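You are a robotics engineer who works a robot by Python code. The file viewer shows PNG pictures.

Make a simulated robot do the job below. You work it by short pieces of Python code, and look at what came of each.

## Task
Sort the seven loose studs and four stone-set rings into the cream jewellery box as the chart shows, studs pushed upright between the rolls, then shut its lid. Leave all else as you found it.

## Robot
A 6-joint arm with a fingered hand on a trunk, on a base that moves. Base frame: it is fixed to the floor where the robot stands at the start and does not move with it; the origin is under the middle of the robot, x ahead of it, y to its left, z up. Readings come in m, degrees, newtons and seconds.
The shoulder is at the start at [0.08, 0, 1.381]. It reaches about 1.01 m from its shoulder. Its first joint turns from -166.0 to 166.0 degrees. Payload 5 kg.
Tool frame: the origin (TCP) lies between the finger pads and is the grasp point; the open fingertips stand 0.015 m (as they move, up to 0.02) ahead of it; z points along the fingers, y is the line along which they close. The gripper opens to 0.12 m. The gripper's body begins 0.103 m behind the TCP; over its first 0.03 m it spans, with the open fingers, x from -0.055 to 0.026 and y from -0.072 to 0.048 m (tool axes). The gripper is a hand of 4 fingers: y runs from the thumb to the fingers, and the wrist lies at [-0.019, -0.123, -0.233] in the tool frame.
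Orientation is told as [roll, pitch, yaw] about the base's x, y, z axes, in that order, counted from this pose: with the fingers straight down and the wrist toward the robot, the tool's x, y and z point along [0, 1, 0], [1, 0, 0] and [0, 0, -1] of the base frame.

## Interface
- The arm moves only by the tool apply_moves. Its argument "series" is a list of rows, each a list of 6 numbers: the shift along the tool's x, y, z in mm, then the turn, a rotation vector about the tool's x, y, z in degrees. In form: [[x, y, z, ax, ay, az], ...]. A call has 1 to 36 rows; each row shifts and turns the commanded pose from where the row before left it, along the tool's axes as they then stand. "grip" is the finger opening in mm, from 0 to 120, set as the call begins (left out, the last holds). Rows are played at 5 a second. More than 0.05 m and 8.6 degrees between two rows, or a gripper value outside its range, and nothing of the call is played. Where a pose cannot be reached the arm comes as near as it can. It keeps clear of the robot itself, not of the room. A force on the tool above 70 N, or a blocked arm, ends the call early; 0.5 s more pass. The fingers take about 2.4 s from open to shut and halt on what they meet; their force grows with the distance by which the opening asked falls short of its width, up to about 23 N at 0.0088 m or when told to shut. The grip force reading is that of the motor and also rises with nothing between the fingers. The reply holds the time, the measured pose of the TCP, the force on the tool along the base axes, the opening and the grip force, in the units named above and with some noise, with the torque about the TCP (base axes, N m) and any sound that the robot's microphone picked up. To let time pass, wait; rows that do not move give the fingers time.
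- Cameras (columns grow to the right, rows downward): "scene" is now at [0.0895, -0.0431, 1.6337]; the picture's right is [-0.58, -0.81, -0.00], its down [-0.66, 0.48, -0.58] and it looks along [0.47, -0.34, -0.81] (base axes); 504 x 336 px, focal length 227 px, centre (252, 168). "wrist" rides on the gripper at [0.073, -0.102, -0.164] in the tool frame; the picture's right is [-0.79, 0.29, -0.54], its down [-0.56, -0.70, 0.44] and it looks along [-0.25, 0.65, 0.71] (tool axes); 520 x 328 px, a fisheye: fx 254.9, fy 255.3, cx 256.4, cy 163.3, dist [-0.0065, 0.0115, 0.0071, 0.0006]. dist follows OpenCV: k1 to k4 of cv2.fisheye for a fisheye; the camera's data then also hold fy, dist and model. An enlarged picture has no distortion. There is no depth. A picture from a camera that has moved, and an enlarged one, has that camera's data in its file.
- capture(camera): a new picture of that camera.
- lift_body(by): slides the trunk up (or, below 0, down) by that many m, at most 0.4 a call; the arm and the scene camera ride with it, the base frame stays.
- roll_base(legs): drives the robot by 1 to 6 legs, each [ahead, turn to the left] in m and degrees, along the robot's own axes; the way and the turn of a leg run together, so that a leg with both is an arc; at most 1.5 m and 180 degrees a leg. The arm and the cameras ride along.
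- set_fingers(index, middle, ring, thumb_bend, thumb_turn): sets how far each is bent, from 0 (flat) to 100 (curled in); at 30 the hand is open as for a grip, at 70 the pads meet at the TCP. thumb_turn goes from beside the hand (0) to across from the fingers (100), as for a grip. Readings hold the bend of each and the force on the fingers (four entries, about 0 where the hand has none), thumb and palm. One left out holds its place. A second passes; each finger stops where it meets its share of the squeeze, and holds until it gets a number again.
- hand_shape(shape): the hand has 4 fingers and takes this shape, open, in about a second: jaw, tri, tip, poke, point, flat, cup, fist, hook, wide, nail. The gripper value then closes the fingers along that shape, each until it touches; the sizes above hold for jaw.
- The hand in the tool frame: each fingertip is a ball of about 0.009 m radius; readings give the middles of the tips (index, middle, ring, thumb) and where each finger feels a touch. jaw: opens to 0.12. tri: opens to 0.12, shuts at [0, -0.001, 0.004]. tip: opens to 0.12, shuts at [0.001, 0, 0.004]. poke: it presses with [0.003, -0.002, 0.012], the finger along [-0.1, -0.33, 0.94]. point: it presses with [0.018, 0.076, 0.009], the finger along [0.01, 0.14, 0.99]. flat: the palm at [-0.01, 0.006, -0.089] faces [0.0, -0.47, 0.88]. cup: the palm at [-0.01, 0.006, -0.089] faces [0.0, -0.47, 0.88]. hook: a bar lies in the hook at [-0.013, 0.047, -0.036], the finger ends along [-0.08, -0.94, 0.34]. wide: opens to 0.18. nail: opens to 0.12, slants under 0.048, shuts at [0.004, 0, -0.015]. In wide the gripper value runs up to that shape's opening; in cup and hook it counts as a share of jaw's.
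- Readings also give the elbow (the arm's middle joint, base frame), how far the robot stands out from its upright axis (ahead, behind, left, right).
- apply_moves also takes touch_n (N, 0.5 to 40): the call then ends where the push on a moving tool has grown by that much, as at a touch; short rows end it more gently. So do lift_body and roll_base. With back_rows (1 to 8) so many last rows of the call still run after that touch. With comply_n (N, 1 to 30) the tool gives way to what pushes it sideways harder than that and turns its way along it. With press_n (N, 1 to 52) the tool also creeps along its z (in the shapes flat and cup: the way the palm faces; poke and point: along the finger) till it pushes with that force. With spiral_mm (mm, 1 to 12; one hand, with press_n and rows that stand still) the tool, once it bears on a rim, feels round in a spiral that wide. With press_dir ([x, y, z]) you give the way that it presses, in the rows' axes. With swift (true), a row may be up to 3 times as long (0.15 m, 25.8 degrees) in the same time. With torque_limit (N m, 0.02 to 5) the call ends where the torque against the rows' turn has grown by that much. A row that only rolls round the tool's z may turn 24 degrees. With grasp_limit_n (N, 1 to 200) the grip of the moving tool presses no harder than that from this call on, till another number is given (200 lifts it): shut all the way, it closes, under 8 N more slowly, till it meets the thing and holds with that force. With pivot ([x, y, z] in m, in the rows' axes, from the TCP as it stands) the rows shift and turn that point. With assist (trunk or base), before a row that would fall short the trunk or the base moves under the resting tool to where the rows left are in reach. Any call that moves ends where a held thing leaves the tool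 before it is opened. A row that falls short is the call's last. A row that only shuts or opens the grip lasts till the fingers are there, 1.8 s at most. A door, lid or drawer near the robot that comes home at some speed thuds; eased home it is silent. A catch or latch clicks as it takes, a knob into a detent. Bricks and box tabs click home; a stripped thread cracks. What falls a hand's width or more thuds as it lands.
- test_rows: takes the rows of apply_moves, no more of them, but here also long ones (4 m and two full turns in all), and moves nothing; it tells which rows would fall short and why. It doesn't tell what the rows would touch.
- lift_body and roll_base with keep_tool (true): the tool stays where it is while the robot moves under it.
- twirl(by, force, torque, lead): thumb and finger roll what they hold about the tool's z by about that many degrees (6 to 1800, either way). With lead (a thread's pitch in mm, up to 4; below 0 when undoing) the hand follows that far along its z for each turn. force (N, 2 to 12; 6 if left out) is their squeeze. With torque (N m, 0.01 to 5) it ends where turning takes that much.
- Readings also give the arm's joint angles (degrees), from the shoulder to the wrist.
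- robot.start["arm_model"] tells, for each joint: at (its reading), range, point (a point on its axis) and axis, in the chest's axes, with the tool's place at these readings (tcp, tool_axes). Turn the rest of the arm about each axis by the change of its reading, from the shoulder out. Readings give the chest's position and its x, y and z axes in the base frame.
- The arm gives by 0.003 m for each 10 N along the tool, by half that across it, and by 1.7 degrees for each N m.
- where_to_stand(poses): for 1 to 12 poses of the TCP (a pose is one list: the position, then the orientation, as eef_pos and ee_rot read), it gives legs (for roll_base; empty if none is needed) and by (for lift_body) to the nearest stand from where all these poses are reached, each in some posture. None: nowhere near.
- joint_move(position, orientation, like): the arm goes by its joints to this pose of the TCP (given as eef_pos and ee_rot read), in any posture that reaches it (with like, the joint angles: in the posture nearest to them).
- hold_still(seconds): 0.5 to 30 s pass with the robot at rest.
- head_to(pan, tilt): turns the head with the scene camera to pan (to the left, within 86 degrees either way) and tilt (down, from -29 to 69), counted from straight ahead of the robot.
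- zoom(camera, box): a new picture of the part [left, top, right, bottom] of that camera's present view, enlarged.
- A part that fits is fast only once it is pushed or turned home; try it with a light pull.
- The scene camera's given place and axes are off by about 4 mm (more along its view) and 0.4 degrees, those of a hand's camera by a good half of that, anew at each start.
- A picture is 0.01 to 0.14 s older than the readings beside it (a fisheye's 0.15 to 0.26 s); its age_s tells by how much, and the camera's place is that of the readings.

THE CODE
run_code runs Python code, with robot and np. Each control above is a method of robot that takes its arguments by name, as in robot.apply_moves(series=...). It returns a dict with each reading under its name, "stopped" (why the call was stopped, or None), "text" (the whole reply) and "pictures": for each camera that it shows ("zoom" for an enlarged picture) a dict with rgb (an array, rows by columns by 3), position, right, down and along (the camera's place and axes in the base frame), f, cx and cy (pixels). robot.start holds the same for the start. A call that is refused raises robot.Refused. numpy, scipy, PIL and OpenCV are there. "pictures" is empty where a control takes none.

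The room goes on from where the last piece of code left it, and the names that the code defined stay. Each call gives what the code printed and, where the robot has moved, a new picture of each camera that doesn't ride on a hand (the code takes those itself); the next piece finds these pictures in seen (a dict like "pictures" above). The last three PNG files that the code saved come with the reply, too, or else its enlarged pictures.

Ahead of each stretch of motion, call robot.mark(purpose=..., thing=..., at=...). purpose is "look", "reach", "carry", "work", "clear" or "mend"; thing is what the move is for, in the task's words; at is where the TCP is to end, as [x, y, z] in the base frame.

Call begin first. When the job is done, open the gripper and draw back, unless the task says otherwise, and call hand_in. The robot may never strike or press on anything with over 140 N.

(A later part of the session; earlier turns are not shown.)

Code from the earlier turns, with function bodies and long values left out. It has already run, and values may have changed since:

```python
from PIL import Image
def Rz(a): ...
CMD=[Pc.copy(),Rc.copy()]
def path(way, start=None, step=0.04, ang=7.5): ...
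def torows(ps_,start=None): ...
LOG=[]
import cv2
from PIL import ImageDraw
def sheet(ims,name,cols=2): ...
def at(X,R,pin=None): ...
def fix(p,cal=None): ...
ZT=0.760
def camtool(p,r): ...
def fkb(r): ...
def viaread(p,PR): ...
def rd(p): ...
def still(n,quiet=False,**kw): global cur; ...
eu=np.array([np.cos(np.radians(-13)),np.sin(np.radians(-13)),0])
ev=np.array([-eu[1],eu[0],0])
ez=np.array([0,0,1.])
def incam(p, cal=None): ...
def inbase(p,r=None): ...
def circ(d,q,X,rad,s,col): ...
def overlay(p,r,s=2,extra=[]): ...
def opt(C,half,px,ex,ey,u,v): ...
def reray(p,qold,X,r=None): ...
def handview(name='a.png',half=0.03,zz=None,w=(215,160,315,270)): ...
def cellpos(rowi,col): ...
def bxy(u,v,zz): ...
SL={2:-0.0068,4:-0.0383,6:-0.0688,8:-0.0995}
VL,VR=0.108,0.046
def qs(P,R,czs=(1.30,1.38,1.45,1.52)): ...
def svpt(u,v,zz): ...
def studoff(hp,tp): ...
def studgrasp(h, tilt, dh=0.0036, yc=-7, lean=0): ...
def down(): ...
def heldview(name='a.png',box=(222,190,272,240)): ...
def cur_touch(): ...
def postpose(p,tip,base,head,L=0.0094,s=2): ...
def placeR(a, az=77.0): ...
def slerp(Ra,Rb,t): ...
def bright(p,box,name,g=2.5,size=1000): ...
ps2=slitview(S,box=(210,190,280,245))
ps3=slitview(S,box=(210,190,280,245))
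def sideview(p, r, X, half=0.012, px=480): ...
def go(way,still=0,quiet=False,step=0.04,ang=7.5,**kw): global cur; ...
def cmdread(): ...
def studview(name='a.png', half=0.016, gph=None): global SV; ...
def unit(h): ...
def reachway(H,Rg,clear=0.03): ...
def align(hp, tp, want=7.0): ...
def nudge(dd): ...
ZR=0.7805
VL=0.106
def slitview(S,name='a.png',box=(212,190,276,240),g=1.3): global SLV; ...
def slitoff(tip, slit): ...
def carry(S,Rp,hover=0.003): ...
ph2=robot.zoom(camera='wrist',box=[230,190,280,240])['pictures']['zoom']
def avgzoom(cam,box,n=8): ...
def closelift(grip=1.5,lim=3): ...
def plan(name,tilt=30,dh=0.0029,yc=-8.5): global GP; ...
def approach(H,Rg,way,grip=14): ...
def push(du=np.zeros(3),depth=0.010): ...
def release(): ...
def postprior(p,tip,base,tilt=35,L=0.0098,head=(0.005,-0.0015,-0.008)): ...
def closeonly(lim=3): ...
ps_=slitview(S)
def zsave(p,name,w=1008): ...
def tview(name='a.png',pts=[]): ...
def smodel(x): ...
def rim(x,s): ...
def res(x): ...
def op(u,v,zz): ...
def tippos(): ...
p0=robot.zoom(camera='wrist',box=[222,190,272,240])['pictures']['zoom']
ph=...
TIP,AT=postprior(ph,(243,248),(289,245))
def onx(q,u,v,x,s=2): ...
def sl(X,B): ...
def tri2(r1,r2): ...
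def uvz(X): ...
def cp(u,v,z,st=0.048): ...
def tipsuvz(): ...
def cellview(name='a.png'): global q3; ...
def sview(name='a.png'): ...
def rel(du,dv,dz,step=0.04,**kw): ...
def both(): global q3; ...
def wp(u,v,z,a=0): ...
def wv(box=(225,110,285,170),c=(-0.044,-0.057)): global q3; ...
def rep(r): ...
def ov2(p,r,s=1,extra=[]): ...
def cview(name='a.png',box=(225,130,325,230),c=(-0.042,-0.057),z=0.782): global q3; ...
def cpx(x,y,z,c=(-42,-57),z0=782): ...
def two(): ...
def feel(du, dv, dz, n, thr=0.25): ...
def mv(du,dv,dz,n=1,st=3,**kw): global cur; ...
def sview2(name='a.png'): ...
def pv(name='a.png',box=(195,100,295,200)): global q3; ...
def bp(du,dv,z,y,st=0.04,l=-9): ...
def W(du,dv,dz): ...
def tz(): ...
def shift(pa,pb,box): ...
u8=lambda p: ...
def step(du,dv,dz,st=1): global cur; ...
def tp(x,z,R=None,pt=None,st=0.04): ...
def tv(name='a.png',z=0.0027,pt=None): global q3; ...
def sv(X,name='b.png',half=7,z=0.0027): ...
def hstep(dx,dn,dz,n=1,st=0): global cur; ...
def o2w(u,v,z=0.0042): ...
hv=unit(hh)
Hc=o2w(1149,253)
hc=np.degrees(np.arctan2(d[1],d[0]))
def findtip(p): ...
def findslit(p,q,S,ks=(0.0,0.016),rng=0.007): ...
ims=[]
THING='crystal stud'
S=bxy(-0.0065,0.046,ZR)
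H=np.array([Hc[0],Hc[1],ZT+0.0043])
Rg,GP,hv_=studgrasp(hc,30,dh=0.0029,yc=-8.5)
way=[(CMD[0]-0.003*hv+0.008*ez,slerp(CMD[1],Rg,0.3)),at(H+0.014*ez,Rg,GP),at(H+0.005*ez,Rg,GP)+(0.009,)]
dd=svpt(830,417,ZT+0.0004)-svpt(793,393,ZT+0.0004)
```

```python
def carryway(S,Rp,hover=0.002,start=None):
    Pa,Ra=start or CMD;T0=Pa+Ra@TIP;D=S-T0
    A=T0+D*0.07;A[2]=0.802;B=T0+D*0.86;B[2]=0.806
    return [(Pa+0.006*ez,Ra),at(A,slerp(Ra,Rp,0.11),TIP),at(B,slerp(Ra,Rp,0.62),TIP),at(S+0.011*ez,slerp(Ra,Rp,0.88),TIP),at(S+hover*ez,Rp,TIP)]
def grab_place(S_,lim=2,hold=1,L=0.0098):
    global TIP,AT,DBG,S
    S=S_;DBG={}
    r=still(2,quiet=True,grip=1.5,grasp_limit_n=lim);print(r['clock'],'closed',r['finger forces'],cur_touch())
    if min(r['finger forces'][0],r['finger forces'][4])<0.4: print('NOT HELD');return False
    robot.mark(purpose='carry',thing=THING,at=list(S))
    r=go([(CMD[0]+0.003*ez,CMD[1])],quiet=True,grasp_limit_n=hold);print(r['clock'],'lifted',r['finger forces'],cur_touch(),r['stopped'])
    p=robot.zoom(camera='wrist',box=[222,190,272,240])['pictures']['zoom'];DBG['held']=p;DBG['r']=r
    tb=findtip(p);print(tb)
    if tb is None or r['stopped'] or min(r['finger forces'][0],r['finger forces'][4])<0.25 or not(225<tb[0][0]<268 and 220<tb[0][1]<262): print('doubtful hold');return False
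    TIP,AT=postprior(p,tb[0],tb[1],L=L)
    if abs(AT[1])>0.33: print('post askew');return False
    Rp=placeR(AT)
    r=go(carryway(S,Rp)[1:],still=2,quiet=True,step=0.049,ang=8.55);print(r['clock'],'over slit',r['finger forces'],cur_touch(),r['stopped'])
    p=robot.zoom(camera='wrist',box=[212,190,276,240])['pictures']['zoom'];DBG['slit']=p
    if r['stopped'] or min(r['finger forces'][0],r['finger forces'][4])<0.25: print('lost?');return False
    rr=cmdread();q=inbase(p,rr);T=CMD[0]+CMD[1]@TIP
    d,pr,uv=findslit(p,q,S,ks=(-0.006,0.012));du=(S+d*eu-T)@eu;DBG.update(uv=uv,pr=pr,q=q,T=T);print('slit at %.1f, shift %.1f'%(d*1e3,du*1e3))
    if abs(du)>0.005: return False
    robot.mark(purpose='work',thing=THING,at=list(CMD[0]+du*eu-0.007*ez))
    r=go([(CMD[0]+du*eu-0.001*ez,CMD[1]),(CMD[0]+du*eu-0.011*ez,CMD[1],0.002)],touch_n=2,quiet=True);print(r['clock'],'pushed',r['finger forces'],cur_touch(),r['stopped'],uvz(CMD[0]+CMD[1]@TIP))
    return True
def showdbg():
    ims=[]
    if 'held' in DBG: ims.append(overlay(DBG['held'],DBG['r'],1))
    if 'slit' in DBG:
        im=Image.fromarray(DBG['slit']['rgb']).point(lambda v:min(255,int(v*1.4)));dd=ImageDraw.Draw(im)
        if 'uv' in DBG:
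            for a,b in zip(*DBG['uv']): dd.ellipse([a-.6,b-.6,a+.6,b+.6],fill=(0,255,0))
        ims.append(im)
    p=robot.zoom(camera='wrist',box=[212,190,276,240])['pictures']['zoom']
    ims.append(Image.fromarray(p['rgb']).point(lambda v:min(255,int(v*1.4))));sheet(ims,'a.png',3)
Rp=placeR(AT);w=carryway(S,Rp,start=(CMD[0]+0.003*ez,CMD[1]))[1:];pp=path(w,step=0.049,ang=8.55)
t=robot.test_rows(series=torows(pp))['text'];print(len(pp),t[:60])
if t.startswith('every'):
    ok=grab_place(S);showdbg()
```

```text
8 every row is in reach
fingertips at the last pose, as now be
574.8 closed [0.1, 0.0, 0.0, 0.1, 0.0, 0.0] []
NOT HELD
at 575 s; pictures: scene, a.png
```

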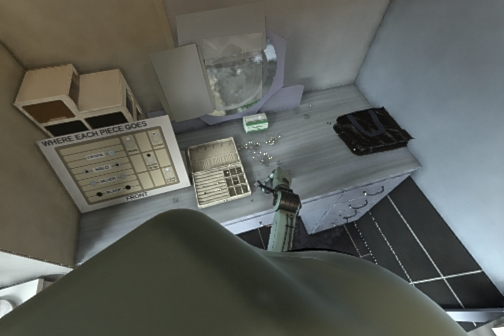

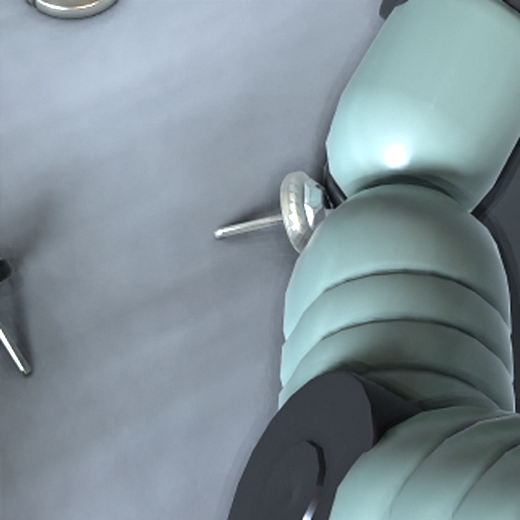

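```python
prev=None
for i,l in enumerate(LOG):
    e=l['ee_rot']
    if abs(e[0]-30)<1.5 and abs(e[1])<2 and l['eef_pos'][2]<0.80:
        op=[v for k,v in l.items() if 'open' in k][0]
        if op<0.012 or (prev is not None and False):
            pl=LOG[i-1];ff=l['finger forces']
            print(i,l['clock'],'z %.4f (prev %.4f thumb %.1f)'%(l['eef_pos'][2],pl['eef_pos'][2],pl['finger forces'][4]),'yaw',e[2],'op',op,'ff',ff[0],ff[4],[t for t in l.get('touch',[]) if isinstance(t,(list,tuple))],l['fingertips'][0],l['fingertips'][3])
```

```text
34 85.5 z 0.7550 (prev 0.7550 thumb 0.8) yaw -110.2 op 0.011 ff 0.0 0.2 [] [0.0055, 0.0144, -0.0154] [0.003, -0.0151, -0.0168]
35 86.2 z 0.7565 (prev 0.7550 thumb 0.2) yaw -110.2 op 0.0111 ff 0.0 0.0 [] [0.0055, 0.0144, -0.0154] [0.003, -0.0151, -0.0168]
36 87.2 z 0.7550 (prev 0.7565 thumb 0.0) yaw -110.2 op 0.0107 ff 0.0 3.0 [[-0.0019, -0.0149, -0.0074]] [0.0055, 0.0144, -0.0154] [0.003, -0.0151, -0.0168]
37 88.7 z 0.7551 (prev 0.7550 thumb 3.0) yaw -110.4 op 0.002 ff 3.4 3.4 [[0.0054, 0.0027, -0.0086], [0.0047, -0.0057, -0.0096]] [0.0049, 0.0093, -0.0139] [0.0032, -0.0121, -0.0173]
38 90.1 z 0.7837 (prev 0.7551 thumb 3.4) yaw -110.4 op 0.001 ff 1.9 1.9 [[0.0042, 0.002, -0.0074], [0.0044, -0.0051, -0.0072]] [0.0049, 0.0093, -0.0139] [0.0022, -0.0115, -0.0164]
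51 109.7 z 0.7545 (prev 0.7543 thumb 0.8) yaw -61.9 op 0.0058 ff 0.0 0.7 [[-0.0042, -0.0156, -0.0075]] [0.0049, 0.0122, -0.0141] [0.0031, -0.0131, -0.0175]
52 110.9 z 0.7572 (prev 0.7545 thumb 0.7) yaw -61.9 op 0.0058 ff 0.1 0.0 [] [0.0049, 0.0122, -0.0141] [0.0021, -0.0135, -0.0167]
53 113.0 z 0.7555 (prev 0.7572 thumb 0.0) yaw -85.9 op 0.0094 ff 0.0 0.8 [[-0.0033, -0.016, -0.007]] [0.0048, 0.0144, -0.014] [0.0031, -0.015, -0.0175]
54 114.4 z 0.7554 (prev 0.7555 thumb 0.8) yaw -85.9 op 0.0098 ff 0.0 0.5 [[-0.0042, -0.0178, -0.0076]] [0.0048, 0.0144, -0.014] [0.0031, -0.015, -0.0175]
55 115.6 z 0.7554 (prev 0.7554 thumb 0.5) yaw -85.9 op 0.0005 ff 3.8 4.2 [[0.0045, 0.0028, -0.0086], [0.0046, -0.0036, -0.0085]] [0.0054, 0.0096, -0.0133] [0.0031, -0.0106, -0.0161]
56 117.1 z 0.7855 (prev 0.7554 thumb 4.2) yaw -85.9 op 0.0004 ff 3.6 3.6 [[0.0027, 0.0036, -0.0078], [0.004, -0.0052, -0.0079]] [0.0054, 0.0096, -0.0133] [0.0031, -0.0106, -0.0161]
65 134.4 z 0.7546 (prev 0.7547 thumb 0.8) yaw -106.6 op 0.0002 ff 0.1 0.0 [] [0.0057, 0.0052, -0.0156] [0.0025, -0.0091, -0.0176]
66 135.6 z 0.7547 (prev 0.7546 thumb 0.0) yaw -106.6 op 0.0105 ff 0.1 0.2 [] [0.0053, 0.0146, -0.014] [0.0035, -0.016, -0.0167]
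67 137.6 z 0.7554 (prev 0.7547 thumb 0.2) yaw -103.8 op 0.0104 ff 0.0 1.2 [[-0.0017, -0.0118, -0.0068]] [0.0051, 0.0156, -0.0146] [0.0028, -0.015, -0.0161]
68 138.2 z 0.7555 (prev 0.7554 thumb 1.2) yaw -103.8 op 0.0104 ff 0.0 0.7 [[-0.0018, -0.011, -0.0054]] [0.0051, 0.0156, -0.0146] [0.0028, -0.015, -0.0161]
69 139.5 z 0.7558 (prev 0.7555 thumb 0.7) yaw -103.8 op 0.001 ff 3.5 3.2 [[0.0039, 0.0045, -0.0079], [0.0047, -0.0038, -0.0076]] [0.0045, 0.01, -0.0142] [0.0029, -0.0111, -0.0159]
70 140.6 z 0.7865 (prev 0.7558 thumb 3.2) yaw -103.8 op 0.0004 ff 3.0 2.9 [[0.0041, 0.0039, -0.0077], [0.0045, -0.004, -0.0085]] [0.0045, 0.01, -0.0142] [0.0019, -0.012, -0.0156]
78 156.2 z 0.7552 (prev 0.7555 thumb 1.8) yaw -133.9 op 0.0027 ff 2.2 2.7 [[0.0054, 0.0026, -0.0082], [0.0034, -0.0079, -0.0083]] [0.0049, 0.0091, -0.0151] [0.0021, -0.012, -0.017]
79 157.3 z 0.7854 (prev 0.7552 thumb 2.7) yaw -133.9 op 0.0023 ff 2.0 1.8 [[0.0057, 0.0033, -0.0081], [0.0045, -0.0062, -0.0083]] [0.0049, 0.0091, -0.0151] [0.0021, -0.012, -0.017]
91 179.3 z 0.7547 (prev 0.7546 thumb 0.4) yaw -77.6 op 0.0016 ff 3.0 3.1 [[0.0043, 0.002, -0.0068], [0.0039, -0.006, -0.0074]] [0.0043, 0.0089, -0.0136] [0.0033, -0.0119, -0.0176]
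92 180.3 z 0.7863 (prev 0.7547 thumb 3.1) yaw -77.6 op 0.0016 ff 3.0 2.8 [[0.0036, 0.0017, -0.0064], [0.0048, -0.0066, -0.0075]] [0.0043, 0.0089, -0.0136] [0.0033, -0.0119, -0.0176]
101 195.7 z 0.7557 (prev 0.7559 thumb 2.8) yaw 14.1 op 0.0016 ff 3.3 3.2 [[0.0032, 0.0028, -0.0097], [0.0017, -0.005, -0.0116]] [0.0045, 0.0089, -0.0141] [0.0031, -0.0121, -0.0171]
102 196.7 z 0.7840 (prev 0.7557 thumb 3.2) yaw 13.9 op 0.001 ff 2.0 2.1 [[0.0018, 0.0024, -0.0067], [0.0005, -0.0052, -0.0115]] [0.0045, 0.0089, -0.0141] [0.0031, -0.0121, -0.0171]
108 208.5 z 0.7552 (prev 0.7551 thumb 1.6) yaw -48.8 op 0.0003 ff 3.5 5.2 [[0.0075, 0.0025, -0.0061], [0.0028, -0.008, -0.0064]] [0.005, 0.0082, -0.0138] [0.0029, -0.0108, -0.0172]
109 209.8 z 0.7676 (prev 0.7552 thumb 5.2) yaw -48.8 op 0.0003 ff 2.8 3.0 [[0.007, 0.0029, -0.0058], [0.0069, -0.0054, -0.0073]] [0.005, 0.0082, -0.0138] [0.0025, -0.0125, -0.0166]
121 232.1 z 0.7545 (prev 0.7548 thumb 0.9) yaw -50.0 op 0.0 ff 0.0 0.1 [] [0.006, 0.0069, -0.0153] [0.0027, -0.0102, -0.0169]
137 254.4 z 0.7551 (prev 0.7553 thumb 1.3) yaw -66.0 op 0.0013 ff 3.0 2.7 [[0.0041, 0.0024, -0.0066], [0.0035, -0.0061, -0.0076]] [0.0049, 0.0084, -0.0139] [0.0033, -0.0139, -0.0177]
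138 255.1 z 0.7594 (prev 0.7551 thumb 2.7) yaw -66.0 op 0.0012 ff 2.7 2.6 [[0.004, 0.0029, -0.0066], [0.0042, -0.006, -0.0078]] [0.0049, 0.0084, -0.0139] [0.0033, -0.0139, -0.0177]
342 574.8 z 0.7557 (prev 0.7560 thumb 0.9) yaw -60.8 op 0.0002 ff 0.1 0.0 [] [0.0056, 0.0061, -0.0151] [0.0035, -0.011, -0.0175]
at 575 s; pictures: none, as the robot has not moved
```

```python
for i,l in enumerate(LOG[:150]):
    op=[v for k,v in l.items() if 'open' in k][0];tt=[t for t in l.get('touch',[]) if isinstance(t,(list,tuple))];ff=l['finger forces']
    if i>=20 and op<0.004: print(i,l['clock'],'z %.4f'%l['eef_pos'][2],l['ee_rot'],'op',op,'ff',ff[0],ff[4],tt,(l['stopped'] or '')[:50])
```

```text
31 80.9 z 0.7564 [32.1, 0.1, -92.6] op 0.0 ff 0.0 0.0 [] 
37 88.7 z 0.7551 [30.1, 0.1, -110.4] op 0.002 ff 3.4 3.4 [[0.0054, 0.0027, -0.0086], [0.0047, -0.0057, -0.0096]] 
38 90.1 z 0.7837 [30.0, 0.1, -110.4] op 0.001 ff 1.9 1.9 [[0.0042, 0.002, -0.0074], [0.0044, -0.0051, -0.0072]] 
39 93.4 z 0.7878 [-35.0, -3.4, -49.1] op 0.0013 ff 3.1 2.9 [[0.0036, 0.0039, -0.0061], [0.0034, -0.005, -0.0064]] 
40 94.4 z 0.7846 [-35.0, -3.4, -49.1] op 0.0013 ff 3.1 3.1 [[0.004, 0.0025, -0.0065], [0.0042, -0.0052, -0.0069]] 
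41 95.9 z 0.7822 [-35.0, -3.4, -49.1] op 0.0014 ff 3.8 2.9 [[0.0049, 0.0046, -0.0072], [0.0034, -0.005, -0.0073]] stopped in row 5: the force on the tool changed by
42 97.2 z 0.7818 [-34.8, -3.4, -49.3] op 0.0015 ff 6.5 3.3 [[0.0082, 0.004, -0.0056], [0.0037, -0.0054, -0.0074]] 
45 100.3 z 0.7873 [-34.9, -3.4, -49.3] op 0.0002 ff 0.1 0.1 [] 
46 102.6 z 0.7808 [-34.9, -3.4, -49.3] op 0.0002 ff 0.1 0.1 [] stopped in row 9: the force on the tool changed by
47 103.3 z 0.7934 [-34.9, -3.4, -49.3] op 0.0002 ff 0.0 0.0 [] 
55 115.6 z 0.7554 [30.0, 0.0, -85.9] op 0.0005 ff 3.8 4.2 [[0.0045, 0.0028, -0.0086], [0.0046, -0.0036, -0.0085]] 
56 117.1 z 0.7855 [30.0, -0.1, -85.9] op 0.0004 ff 3.6 3.6 [[0.0027, 0.0036, -0.0078], [0.004, -0.0052, -0.0079]] 
57 120.4 z 0.7893 [-35.6, 2.4, -46.7] op 0.0 ff 2.6 2.8 [[0.0035, 0.0018, -0.011], [0.0021, -0.0043, -0.0071]] 
58 123.3 z 0.7597 [15.2, -0.1, -25.1] op 0.0 ff 3.4 3.4 [[0.0051, 0.0019, -0.0109], [0.0032, -0.0053, -0.0063]] 
59 124.5 z 0.7584 [15.1, -0.1, -25.2] op 0.0 ff 2.6 2.8 [[0.0053, 0.0017, -0.0119], [0.0042, -0.0057, -0.0068]] stopped in row 4: the force on the tool changed by
65 134.4 z 0.7546 [29.7, -0.1, -106.6] op 0.0002 ff 0.1 0.0 [] 
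69 139.5 z 0.7558 [30.2, 0.3, -103.8] op 0.001 ff 3.5 3.2 [[0.0039, 0.0045, -0.0079], [0.0047, -0.0038, -0.0076]] 
70 140.6 z 0.7865 [30.1, 0.3, -103.8] op 0.0004 ff 3.0 2.9 [[0.0041, 0.0039, -0.0077], [0.0045, -0.004, -0.0085]] 
71 144.0 z 0.7884 [-33.7, -15.9, -53.2] op 0.0003 ff 2.9 2.7 [[0.0049, 0.0035, -0.0063], [0.0042, -0.0041, -0.0081]] 
72 145.0 z 0.7858 [-33.8, -10.0, -43.2] op 0.0003 ff 2.8 2.7 [[0.0039, 0.0033, -0.0067], [0.0041, -0.0032, -0.0078]] 
73 146.7 z 0.7824 [-33.9, -9.6, -43.3] op 0.0009 ff 3.7 4.6 [[0.0042, 0.0042, -0.0061], [0.0044, -0.0071, -0.008]] stopped in row 6: the force on the tool changed by
78 156.2 z 0.7552 [30.2, 0.3, -133.9] op 0.0027 ff 2.2 2.7 [[0.0054, 0.0026, -0.0082], [0.0034, -0.0079, -0.0083]] 
79 157.3 z 0.7854 [30.2, 0.3, -133.9] op 0.0023 ff 2.0 1.8 [[0.0057, 0.0033, -0.0081], [0.0045, -0.0062, -0.0083]] 
80 161.6 z 0.7877 [-41.9, -10.3, -47.0] op 0.0023 ff 1.9 1.7 [[0.0053, 0.0028, -0.0085], [0.0054, -0.004, -0.0078]] 
81 163.2 z 0.7838 [-41.7, -10.2, -46.9] op 0.002 ff 1.9 2.4 [[0.0051, 0.0028, -0.007], [0.0038, -0.0051, -0.0083]] stopped in row 6: the force on the tool changed by
82 164.9 z 0.7831 [-41.7, -10.2, -46.9] op 0.0019 ff 2.0 3.2 [[0.0052, 0.0029, -0.0072], [0.0043, -0.0051, -0.0082]] stopped in row 5: the force on the tool changed by
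85 168.9 z 0.7879 [-34.7, -3.8, -48.6] op 0.0001 ff 0.1 0.0 [] 
86 171.2 z 0.7825 [-34.7, -4.0, -48.6] op 0.0001 ff 0.0 0.1 [] stopped in row 9: the force on the tool changed by
87 171.9 z 0.7944 [-34.7, -3.9, -48.8] op 0.0001 ff 0.0 0.1 [] 
91 179.3 z 0.7547 [30.2, 0.2, -77.6] op 0.0016 ff 3.0 3.1 [[0.0043, 0.002, -0.0068], [0.0039, -0.006, -0.0074]] 
92 180.3 z 0.7863 [30.2, 0.2, -77.6] op 0.0016 ff 3.0 2.8 [[0.0036, 0.0017, -0.0064], [0.0048, -0.0066, -0.0075]] 
93 183.6 z 0.7883 [-35.1, -4.1, -48.9] op 0.0015 ff 2.6 2.5 [[0.0035, 0.0026, -0.0073], [0.0044, -0.0066, -0.0068]] 
94 185.5 z 0.7812 [-35.1, -4.1, -48.9] op 0.0015 ff 3.2 2.5 [[0.0047, 0.0021, -0.007], [0.0039, -0.0052, -0.0069]] stopped in row 7: the force on the tool changed by
101 195.7 z 0.7557 [30.1, 0.0, 14.1] op 0.0016 ff 3.3 3.2 [[0.0032, 0.0028, -0.0097], [0.0017, -0.005, -0.0116]] 
102 196.7 z 0.7840 [30.0, 0.1, 13.9] op 0.001 ff 2.0 2.1 [[0.0018, 0.0024, -0.0067], [0.0005, -0.0052, -0.0115]] 
103 200.4 z 0.7631 [15.2, 0.1, -84.6] op 0.0011 ff 1.9 1.9 [[0.0006, 0.0028, -0.0073], [0.0012, -0.0034, -0.0108]] 
104 202.2 z 0.7565 [15.1, 0.1, -85.0] op 0.0013 ff 3.0 2.7 [[0.0012, 0.0016, -0.0083], [0.0015, -0.0054, -0.0099]] stopped in row 6: the force on the tool changed by
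108 208.5 z 0.7552 [29.8, 0.0, -48.8] op 0.0003 ff 3.5 5.2 [[0.0075, 0.0025, -0.0061], [0.0028, -0.008, -0.0064]] 
109 209.8 z 0.7676 [29.8, 0.0, -48.8] op 0.0003 ff 2.8 3.0 [[0.007, 0.0029, -0.0058], [0.0069, -0.0054, -0.0073]] 
110 213.1 z 0.7907 [-34.8, -8.3, -50.8] op 0.0002 ff 0.0 0.1 [] 
113 218.4 z 0.7593 [28.1, -0.2, -49.9] op 0.0 ff 0.0 0.0 [] 
121 232.1 z 0.7545 [29.7, 0.2, -50.0] op 0.0 ff 0.0 0.1 [] 
137 254.4 z 0.7551 [29.8, 0.0, -66.0] op 0.0013 ff 3.0 2.7 [[0.0041, 0.0024, -0.0066], [0.0035, -0.0061, -0.0076]] 
138 255.1 z 0.7594 [29.8, 0.0, -66.0] op 0.0012 ff 2.7 2.6 [[0.004, 0.0029, -0.0066], [0.0042, -0.006, -0.0078]] 
139 257.1 z 0.8149 [-8.4, -6.4, -57.6] op 0.0001 ff 0.0 0.1 [] stopped in row 8: the held thing left the tool; th
143 264.0 z 0.8162 [-0.6, -0.4, -13.0] op 0.0 ff 0.0 0.1 [] 
145 268.3 z 0.7821 [-5.9, -9.0, -19.9] op 0.0 ff 0.0 0.1 [] 
146 276.9 z 0.7824 [-6.0, -9.0, -19.9] op 0.0031 ff 0.1 0.1 [] 
147 278.5 z 0.7864 [-8.1, -7.7, -24.1] op 0.0 ff 0.0 0.0 [] 
148 280.7 z 0.7857 [-8.1, -7.7, -24.1] op 0.0 ff 0.1 0.0 [] stopped in row 6: the force on the tool changed by
149 286.6 z 0.7825 [-8.3, -13.3, -22.9] op 0.0 ff 0.0 0.0 [] stopped in row 5: the force on the tool changed by
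at 575 s; pictures: none, as the robot has not moved
```

```python
robot.mark(purpose='mend',thing=THING,at=list(CMD[0]))
r=still(3,grip=14,grasp_limit_n=200)
print(tippos())
```

```text
t 576.1 pos [0.4841, -0.6039, 0.7558] rot [29.9, 0.2, -60.8] F [0.2, -0.3, 0.4] open 0.0137 gf 0.0 ff [0.0, 0.1, 0.0, 0.1, 0.0, 0.0] stop None
  tips [0.0053, 0.0154, -0.0148] [0.003, -0.0168, -0.0177] q [-37.7, -6.9, 0.0, 104.4, 13.2, -53.2, 25.4] chz 1.3509
   ['mean force: [0.08, 0.3, 0.2]', "joints allow a turn about the tool's z of: [100.0, -160.0]"]
grip point height 4.9 (cmd 5.9, read 5.7)
(np.float64(740.875), np.float64(385.875))
at 576 s; pictures: scene, a.png
```

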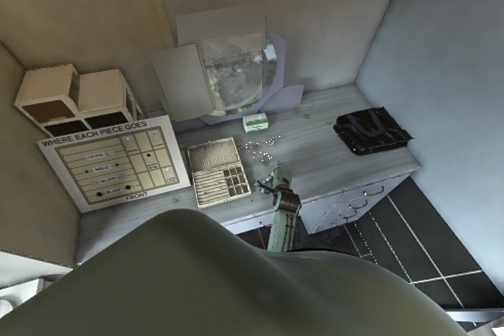

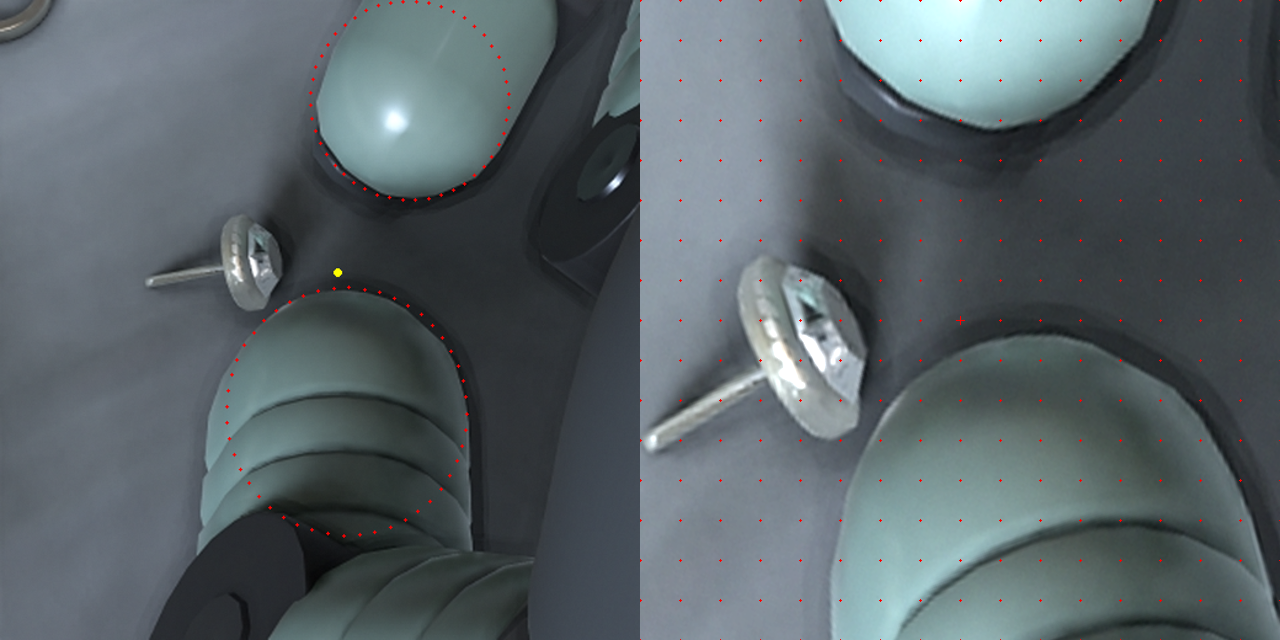

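```python
dd,ang=studoff((797,347),(650,443))
H=svpt(797,347,ZT+0.0043)
Rg=Rz(ang-8.5)@CMD[1];ex=Rz(ang-8.5)@SV['ex']
G0=CMD[0]+CMD[1]@GP;Gt=H+0.0001*ex;Gt[2]=G0[2]
robot.mark(purpose='reach',thing=THING,at=list(at(Gt,Rg,GP)[0]))
r=go([at(G0+(Gt-G0)*0.5+0.0015*ez,slerp(CMD[1],Rg,0.5),GP),at(Gt+0.0015*ez,Rg,GP)],quiet=True)
r=go([(CMD[0],CMD[1]),(CMD[0]-0.005*ez,CMD[1],0.001)],grip=10,touch_n=2.2)
print(tippos())
```

```text
off along h 8.15, across -1.35 mm, yaw 18.0, len 9.35
t 578.5 pos [0.4897, -0.5982, 0.7558] rot [29.7, 0.1, -51.6] F [-0.7, -0.5, 0.8] open 0.0104 gf 0.0 ff [0.0, 0.1, 0.0, 0.1, 0.8, 0.0] stop stopped in row 5: the force on the tool changed by as much as was asked; the commanded pose now lies on the row's line, as far along as the tool got
  tips [0.005, 0.0153, -0.0151] [0.003, -0.0154, -0.0167] q [-35.1, -4.5, 0.0, 102.1, 22.6, -56.8, 11.7] chz 1.3509
   ['touch: [-, -, -, [-0.0016, -0.0129, -0.0071]]', "joints allow a turn about the tool's z of: [110.0, -160.0]", "stopped in row 5: the force on the tool changed by as much as was asked; the commanded pose now lies on the row's line, as far along as the tool got"]
grip point height 4.9 (cmd 5.7, read 5.7)
(np.float64(799.375), np.float64(377.5833333333333))
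at 579 s; pictures: scene, a.png
```

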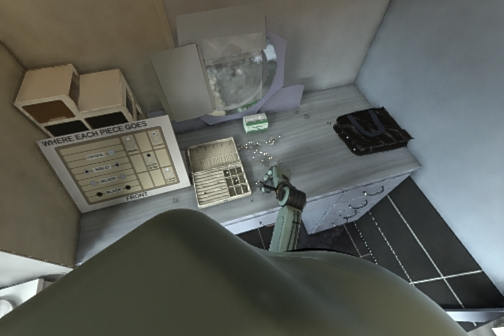

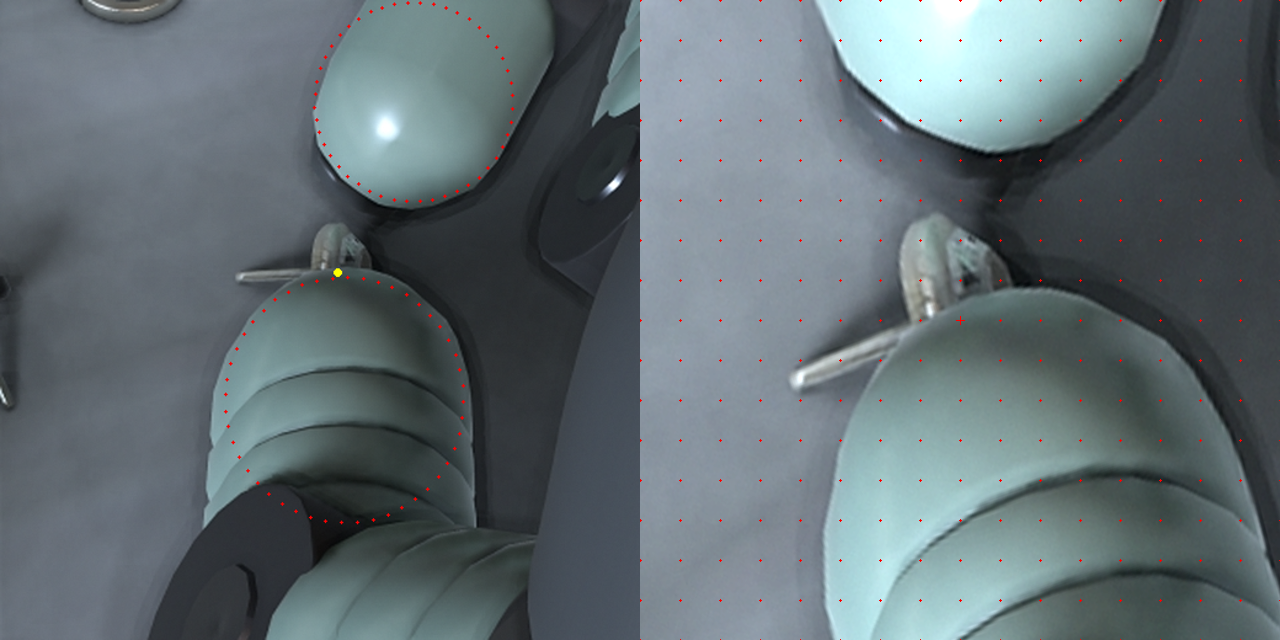

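```python
dd=svpt(795,382,ZT+0.0004)-svpt(809,394,ZT+0.0004);print(dd*1e3)
r=go([(CMD[0]+dd+0.0008*ez,CMD[1]),(CMD[0]+dd-0.0006*ez,CMD[1],0.001)],still=2)
print(tippos())
```

```text
[ 0.9424 -0.0362  0.    ]
t 579.8 pos [0.4898, -0.5992, 0.7549] rot [29.7, 0.1, -51.6] F [-1.0, 0.4, 2.1] open 0.0114 gf 0.1 ff [0.0, 0.0, 0.0, 0.1, 2.2, 0.0] stop None
  tips [0.005, 0.0153, -0.0151] [0.003, -0.0154, -0.0167] q [-35.1, -4.3, 0.0, 101.9, 22.6, -56.7, 11.7] chz 1.3509
   ['mean force: [-0.61, -0.39, 1.19]', 'touch: [-, -, -, [-0.0019, -0.0163, -0.0067]]', "joints allow a turn about the tool's z of: [110.0, -160.0]"]
grip point height 4.9 (cmd 4.9, read 4.8)
(np.float64(802.0422535211268), np.float64(393.88732394366195))
at 580 s; pictures: scene, a.png
```

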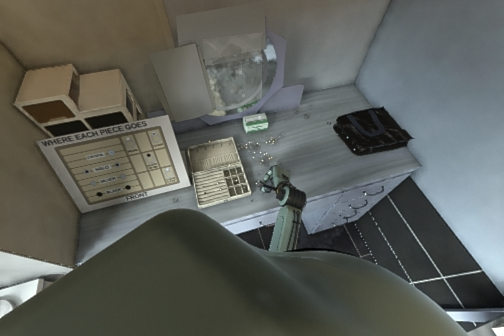

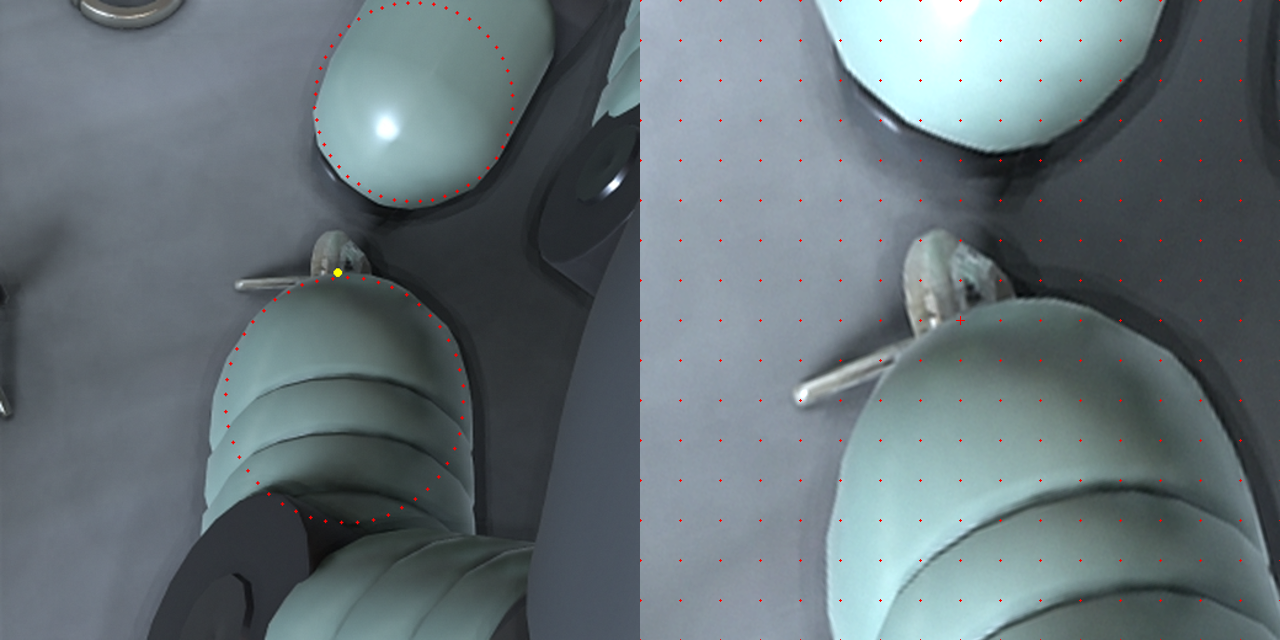

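```python
Rp=placeR(AT);w=carryway(S,Rp,start=(CMD[0]+0.003*ez,CMD[1]))[1:];pp=path(w,step=0.049,ang=8.55)
t=robot.test_rows(series=torows(pp))['text'];print(len(pp),t[:22])
if t.startswith('every'):
    ok=grab_place(S,lim=3,hold=1);showdbg()
```

```text
8 every row is in reach

581.1 closed [1.5, 0.1, 0.0, 0.0, 2.7, 0.0] [[0.0051, 0.0022, -0.0084], [0.0016, -0.0095, -0.0074]]
581.8 lifted [1.0, 0.0, 0.0, 0.1, 0.9, 0.0] [[0.005, 0.0031, -0.008], [0.0047, -0.0042, -0.0077]] None
((np.float64(251.0), np.float64(215.52413937136666)), (np.float64(296.0), np.float64(292.5343033172054)))
doubtful hold
at 582 s; pictures: scene, a.png
```

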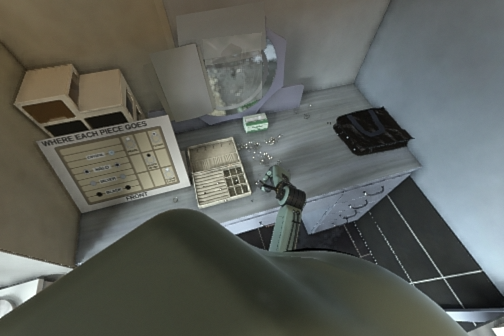

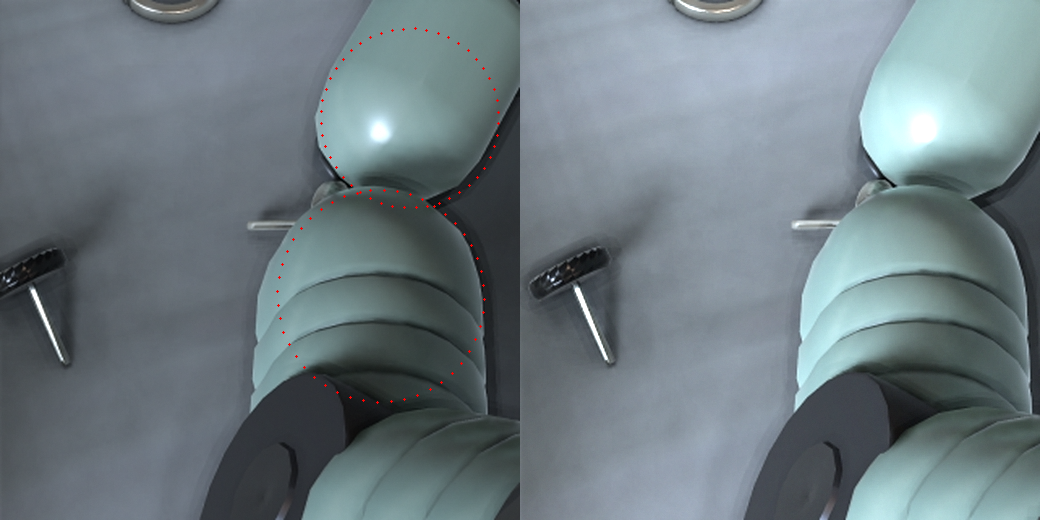

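```python
def place_rest(tb,L=0.0098):
    global TIP,AT
    TIP,AT=postprior(DBG['held'],tb[0],tb[1],L=L);Rp=placeR(AT)
    r=go(carryway(S,Rp)[1:],still=2,quiet=True,step=0.049,ang=8.55);print(r['clock'],'over slit',r['finger forces'],cur_touch(),r['stopped'])
    p=robot.zoom(camera='wrist',box=[212,190,276,240])['pictures']['zoom'];DBG['slit']=p
    if r['stopped'] or min(r['finger forces'][0],r['finger forces'][4])<0.25: print('lost?');return False
    rr=cmdread();q=inbase(p,rr);T=CMD[0]+CMD[1]@TIP
    d,pr,uv=findslit(p,q,S,ks=(-0.006,0.012));du=(S+d*eu-T)@eu;DBG.update(uv=uv,pr=pr,q=q,T=T);print('slit at %.1f, shift %.1f'%(d*1e3,du*1e3))
    if abs(du)>0.005: return False
    robot.mark(purpose='work',thing=THING,at=list(CMD[0]+du*eu-0.007*ez))
    r=go([(CMD[0]+du*eu-0.001*ez,CMD[1]),(CMD[0]+du*eu-0.011*ez,CMD[1],0.002)],touch_n=2,quiet=True);print(r['clock'],'pushed',r['finger forces'],cur_touch(),r['stopped'],uvz(CMD[0]+CMD[1]@TIP))
    return True
pn=robot.zoom(camera='wrist',box=[222,190,272,240])['pictures']['zoom']
a=DBG['held']['rgb'][215:241,243:285].mean(2).astype('f4');b=pn['rgb'][200:256,228:300].mean(2).astype('f4')
m=cv2.matchTemplate(b,a,cv2.TM_CCOEFF_NORMED);iy,ix=np.unravel_index(m.argmax(),m.shape);print(m.max(),ix-15,iy-15)
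if m.max()>0.8 and abs(ix-15)<7 and abs(iy-15)<7:
    ok=place_rest(((249+ix-15,228+iy-15),(292+ix-15,227+iy-15)))
showdbg()
```

```text
0.9992164 0 0
a [ 0.5718 -0.0776  0.8167] tip [ 0.0108 -0.0022  0.    ] miss 0.2
584.1 over slit [0.2, 0.0, 0.0, 0.0, 0.4, 0.0] [] None
lost?
at 584 s; pictures: scene, a.png
```

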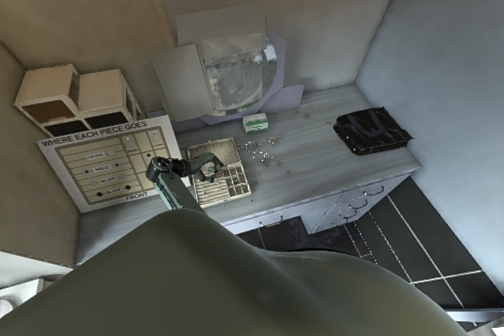

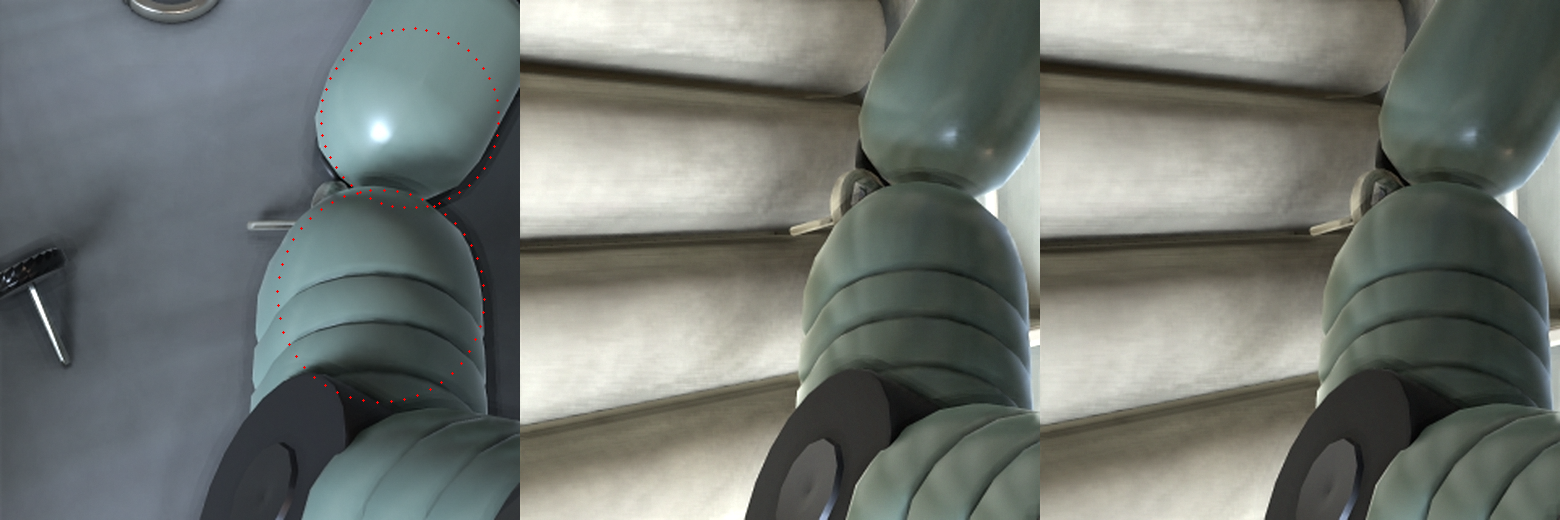

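```python
robot.mark(purpose='work',thing=THING,at=list(CMD[0]-0.007*ez))
r=go([(CMD[0]-0.003*ez,CMD[1]),(CMD[0]-0.011*ez,CMD[1],0.0016)],touch_n=2);print(uvz(CMD[0]+CMD[1]@TIP))
p=slitview(S,g=1.6)
```

```text
t 585.7 pos [0.5946, -0.4388, 0.7818] rot [-34.8, -4.2, -49.0] F [0.1, -0.7, 0.2] open 0.0019 gf 1.1 ff [0.8, 0.0, 0.0, 0.0, 0.3, 0.1] stop stopped in row 6: the force on the tool changed by as much as was asked; the commanded pose now lies on the row's line, as far along as the tool got
  tips [0.0046, 0.0096, -0.015] [0.0025, -0.011, -0.017] q [-88.5, 23.2, 0.0, 70.3, -52.6, -94.5, 43.0] chz 1.3509
   ['touch: [[0.0087, 0.004, -0.0054], -, -, [0.007, -0.0041, -0.0072]]', "joints allow a turn about the tool's z of: [40.0, -140.0]", "stopped in row 6: the force on the tool changed by as much as was asked; the commanded pose now lies on the row's line, as far along as the tool got"]
[ -6.8  45.6 775.5]
tip vs slot: u -0.3 v -0.4 z -5.0 cam u -1.4
at 586 s; pictures: scene, a.png
```

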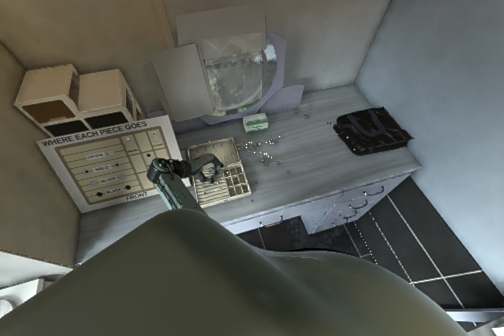

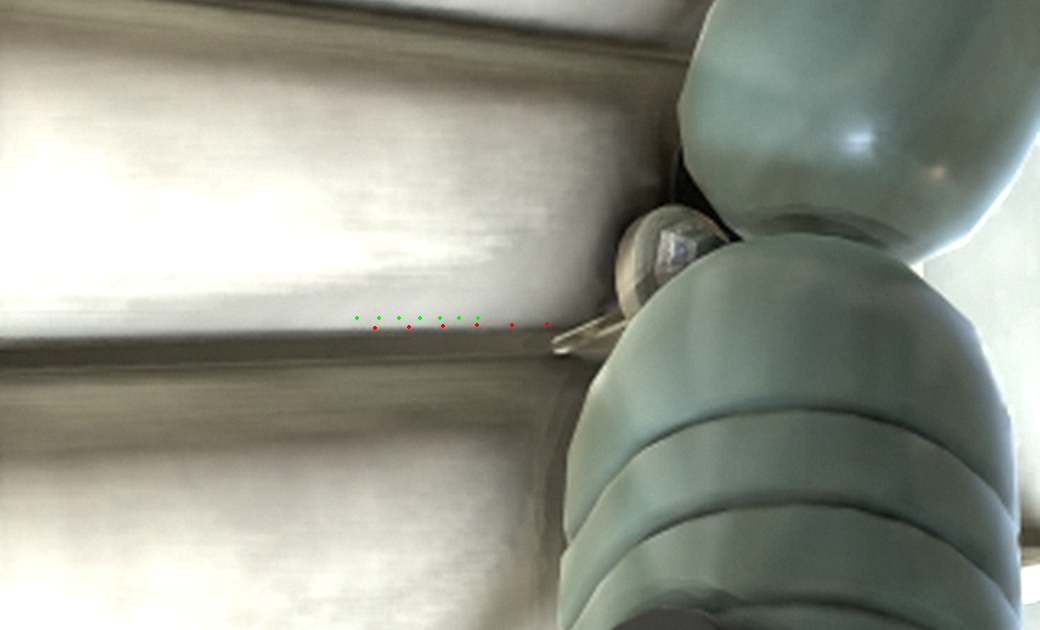

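```python
robot.mark(purpose='work',thing=THING,at=list(CMD[0]-0.0028*eu))
r=go([(CMD[0]-0.0028*eu-0.0003*ez,CMD[1],0.0015)],still=2);print(uvz(CMD[0]+CMD[1]@TIP))
p=slitview(S,g=1.6)
```

```text
t 586.6 pos [0.5928, -0.4374, 0.7805] rot [-35.0, -4.1, -49.1] F [0.1, -0.2, 0.4] open 0.0019 gf 0.9 ff [0.2, 0.1, 0.0, 0.0, 0.2, 0.0] stop None
  tips [0.0056, 0.0087, -0.0142] [0.0025, -0.011, -0.017] q [-88.6, 22.8, 0.0, 71.0, -52.6, -94.7, 42.9] chz 1.3509
   ['mean force: [0.24, 0.03, -0.18]', "joints allow a turn about the tool's z of: [40.0, -140.0]"]
[ -9.3  46.  774.8]
tip vs slot: u -2.8 v -0.0 z -5.7 cam u -3.7
at 587 s; pictures: scene, a.png
```

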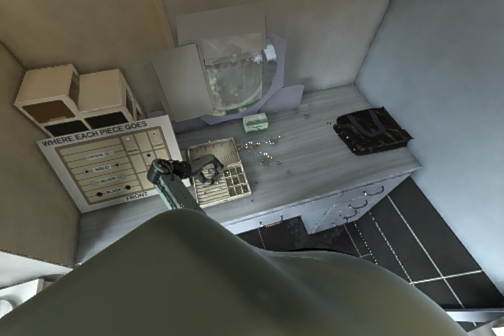

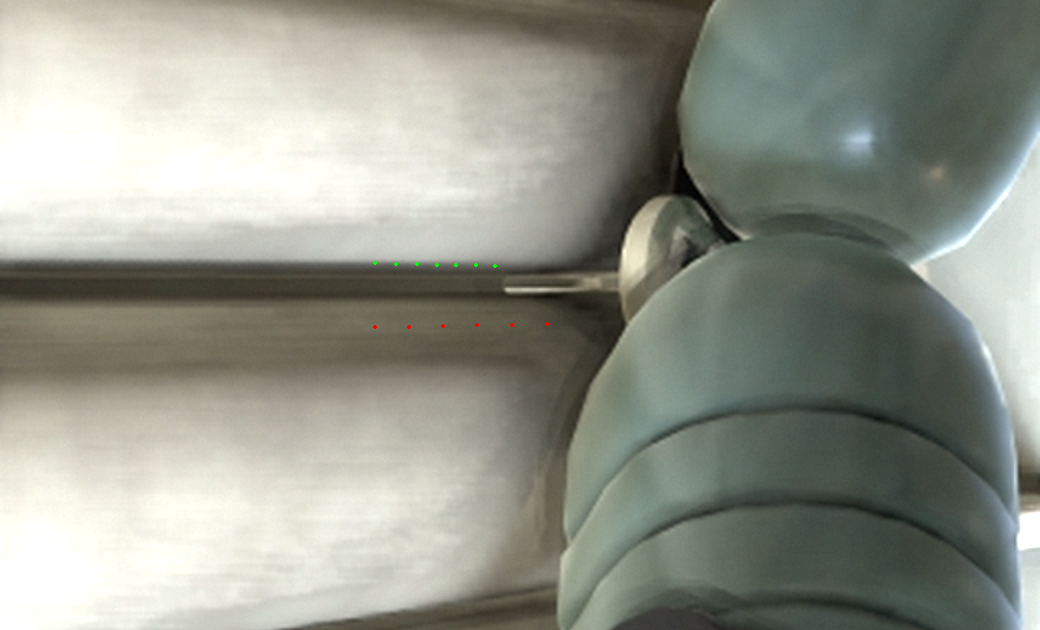

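```python
p=release()
```

```text
tip vs slot: u -2.6 v 0.2 z -5.5 cam u -3.5
tip vs slot: u -2.8 v 0.1 z 6.1 cam u -3.8
at 589 s; pictures: scene, b.png, a.png
```

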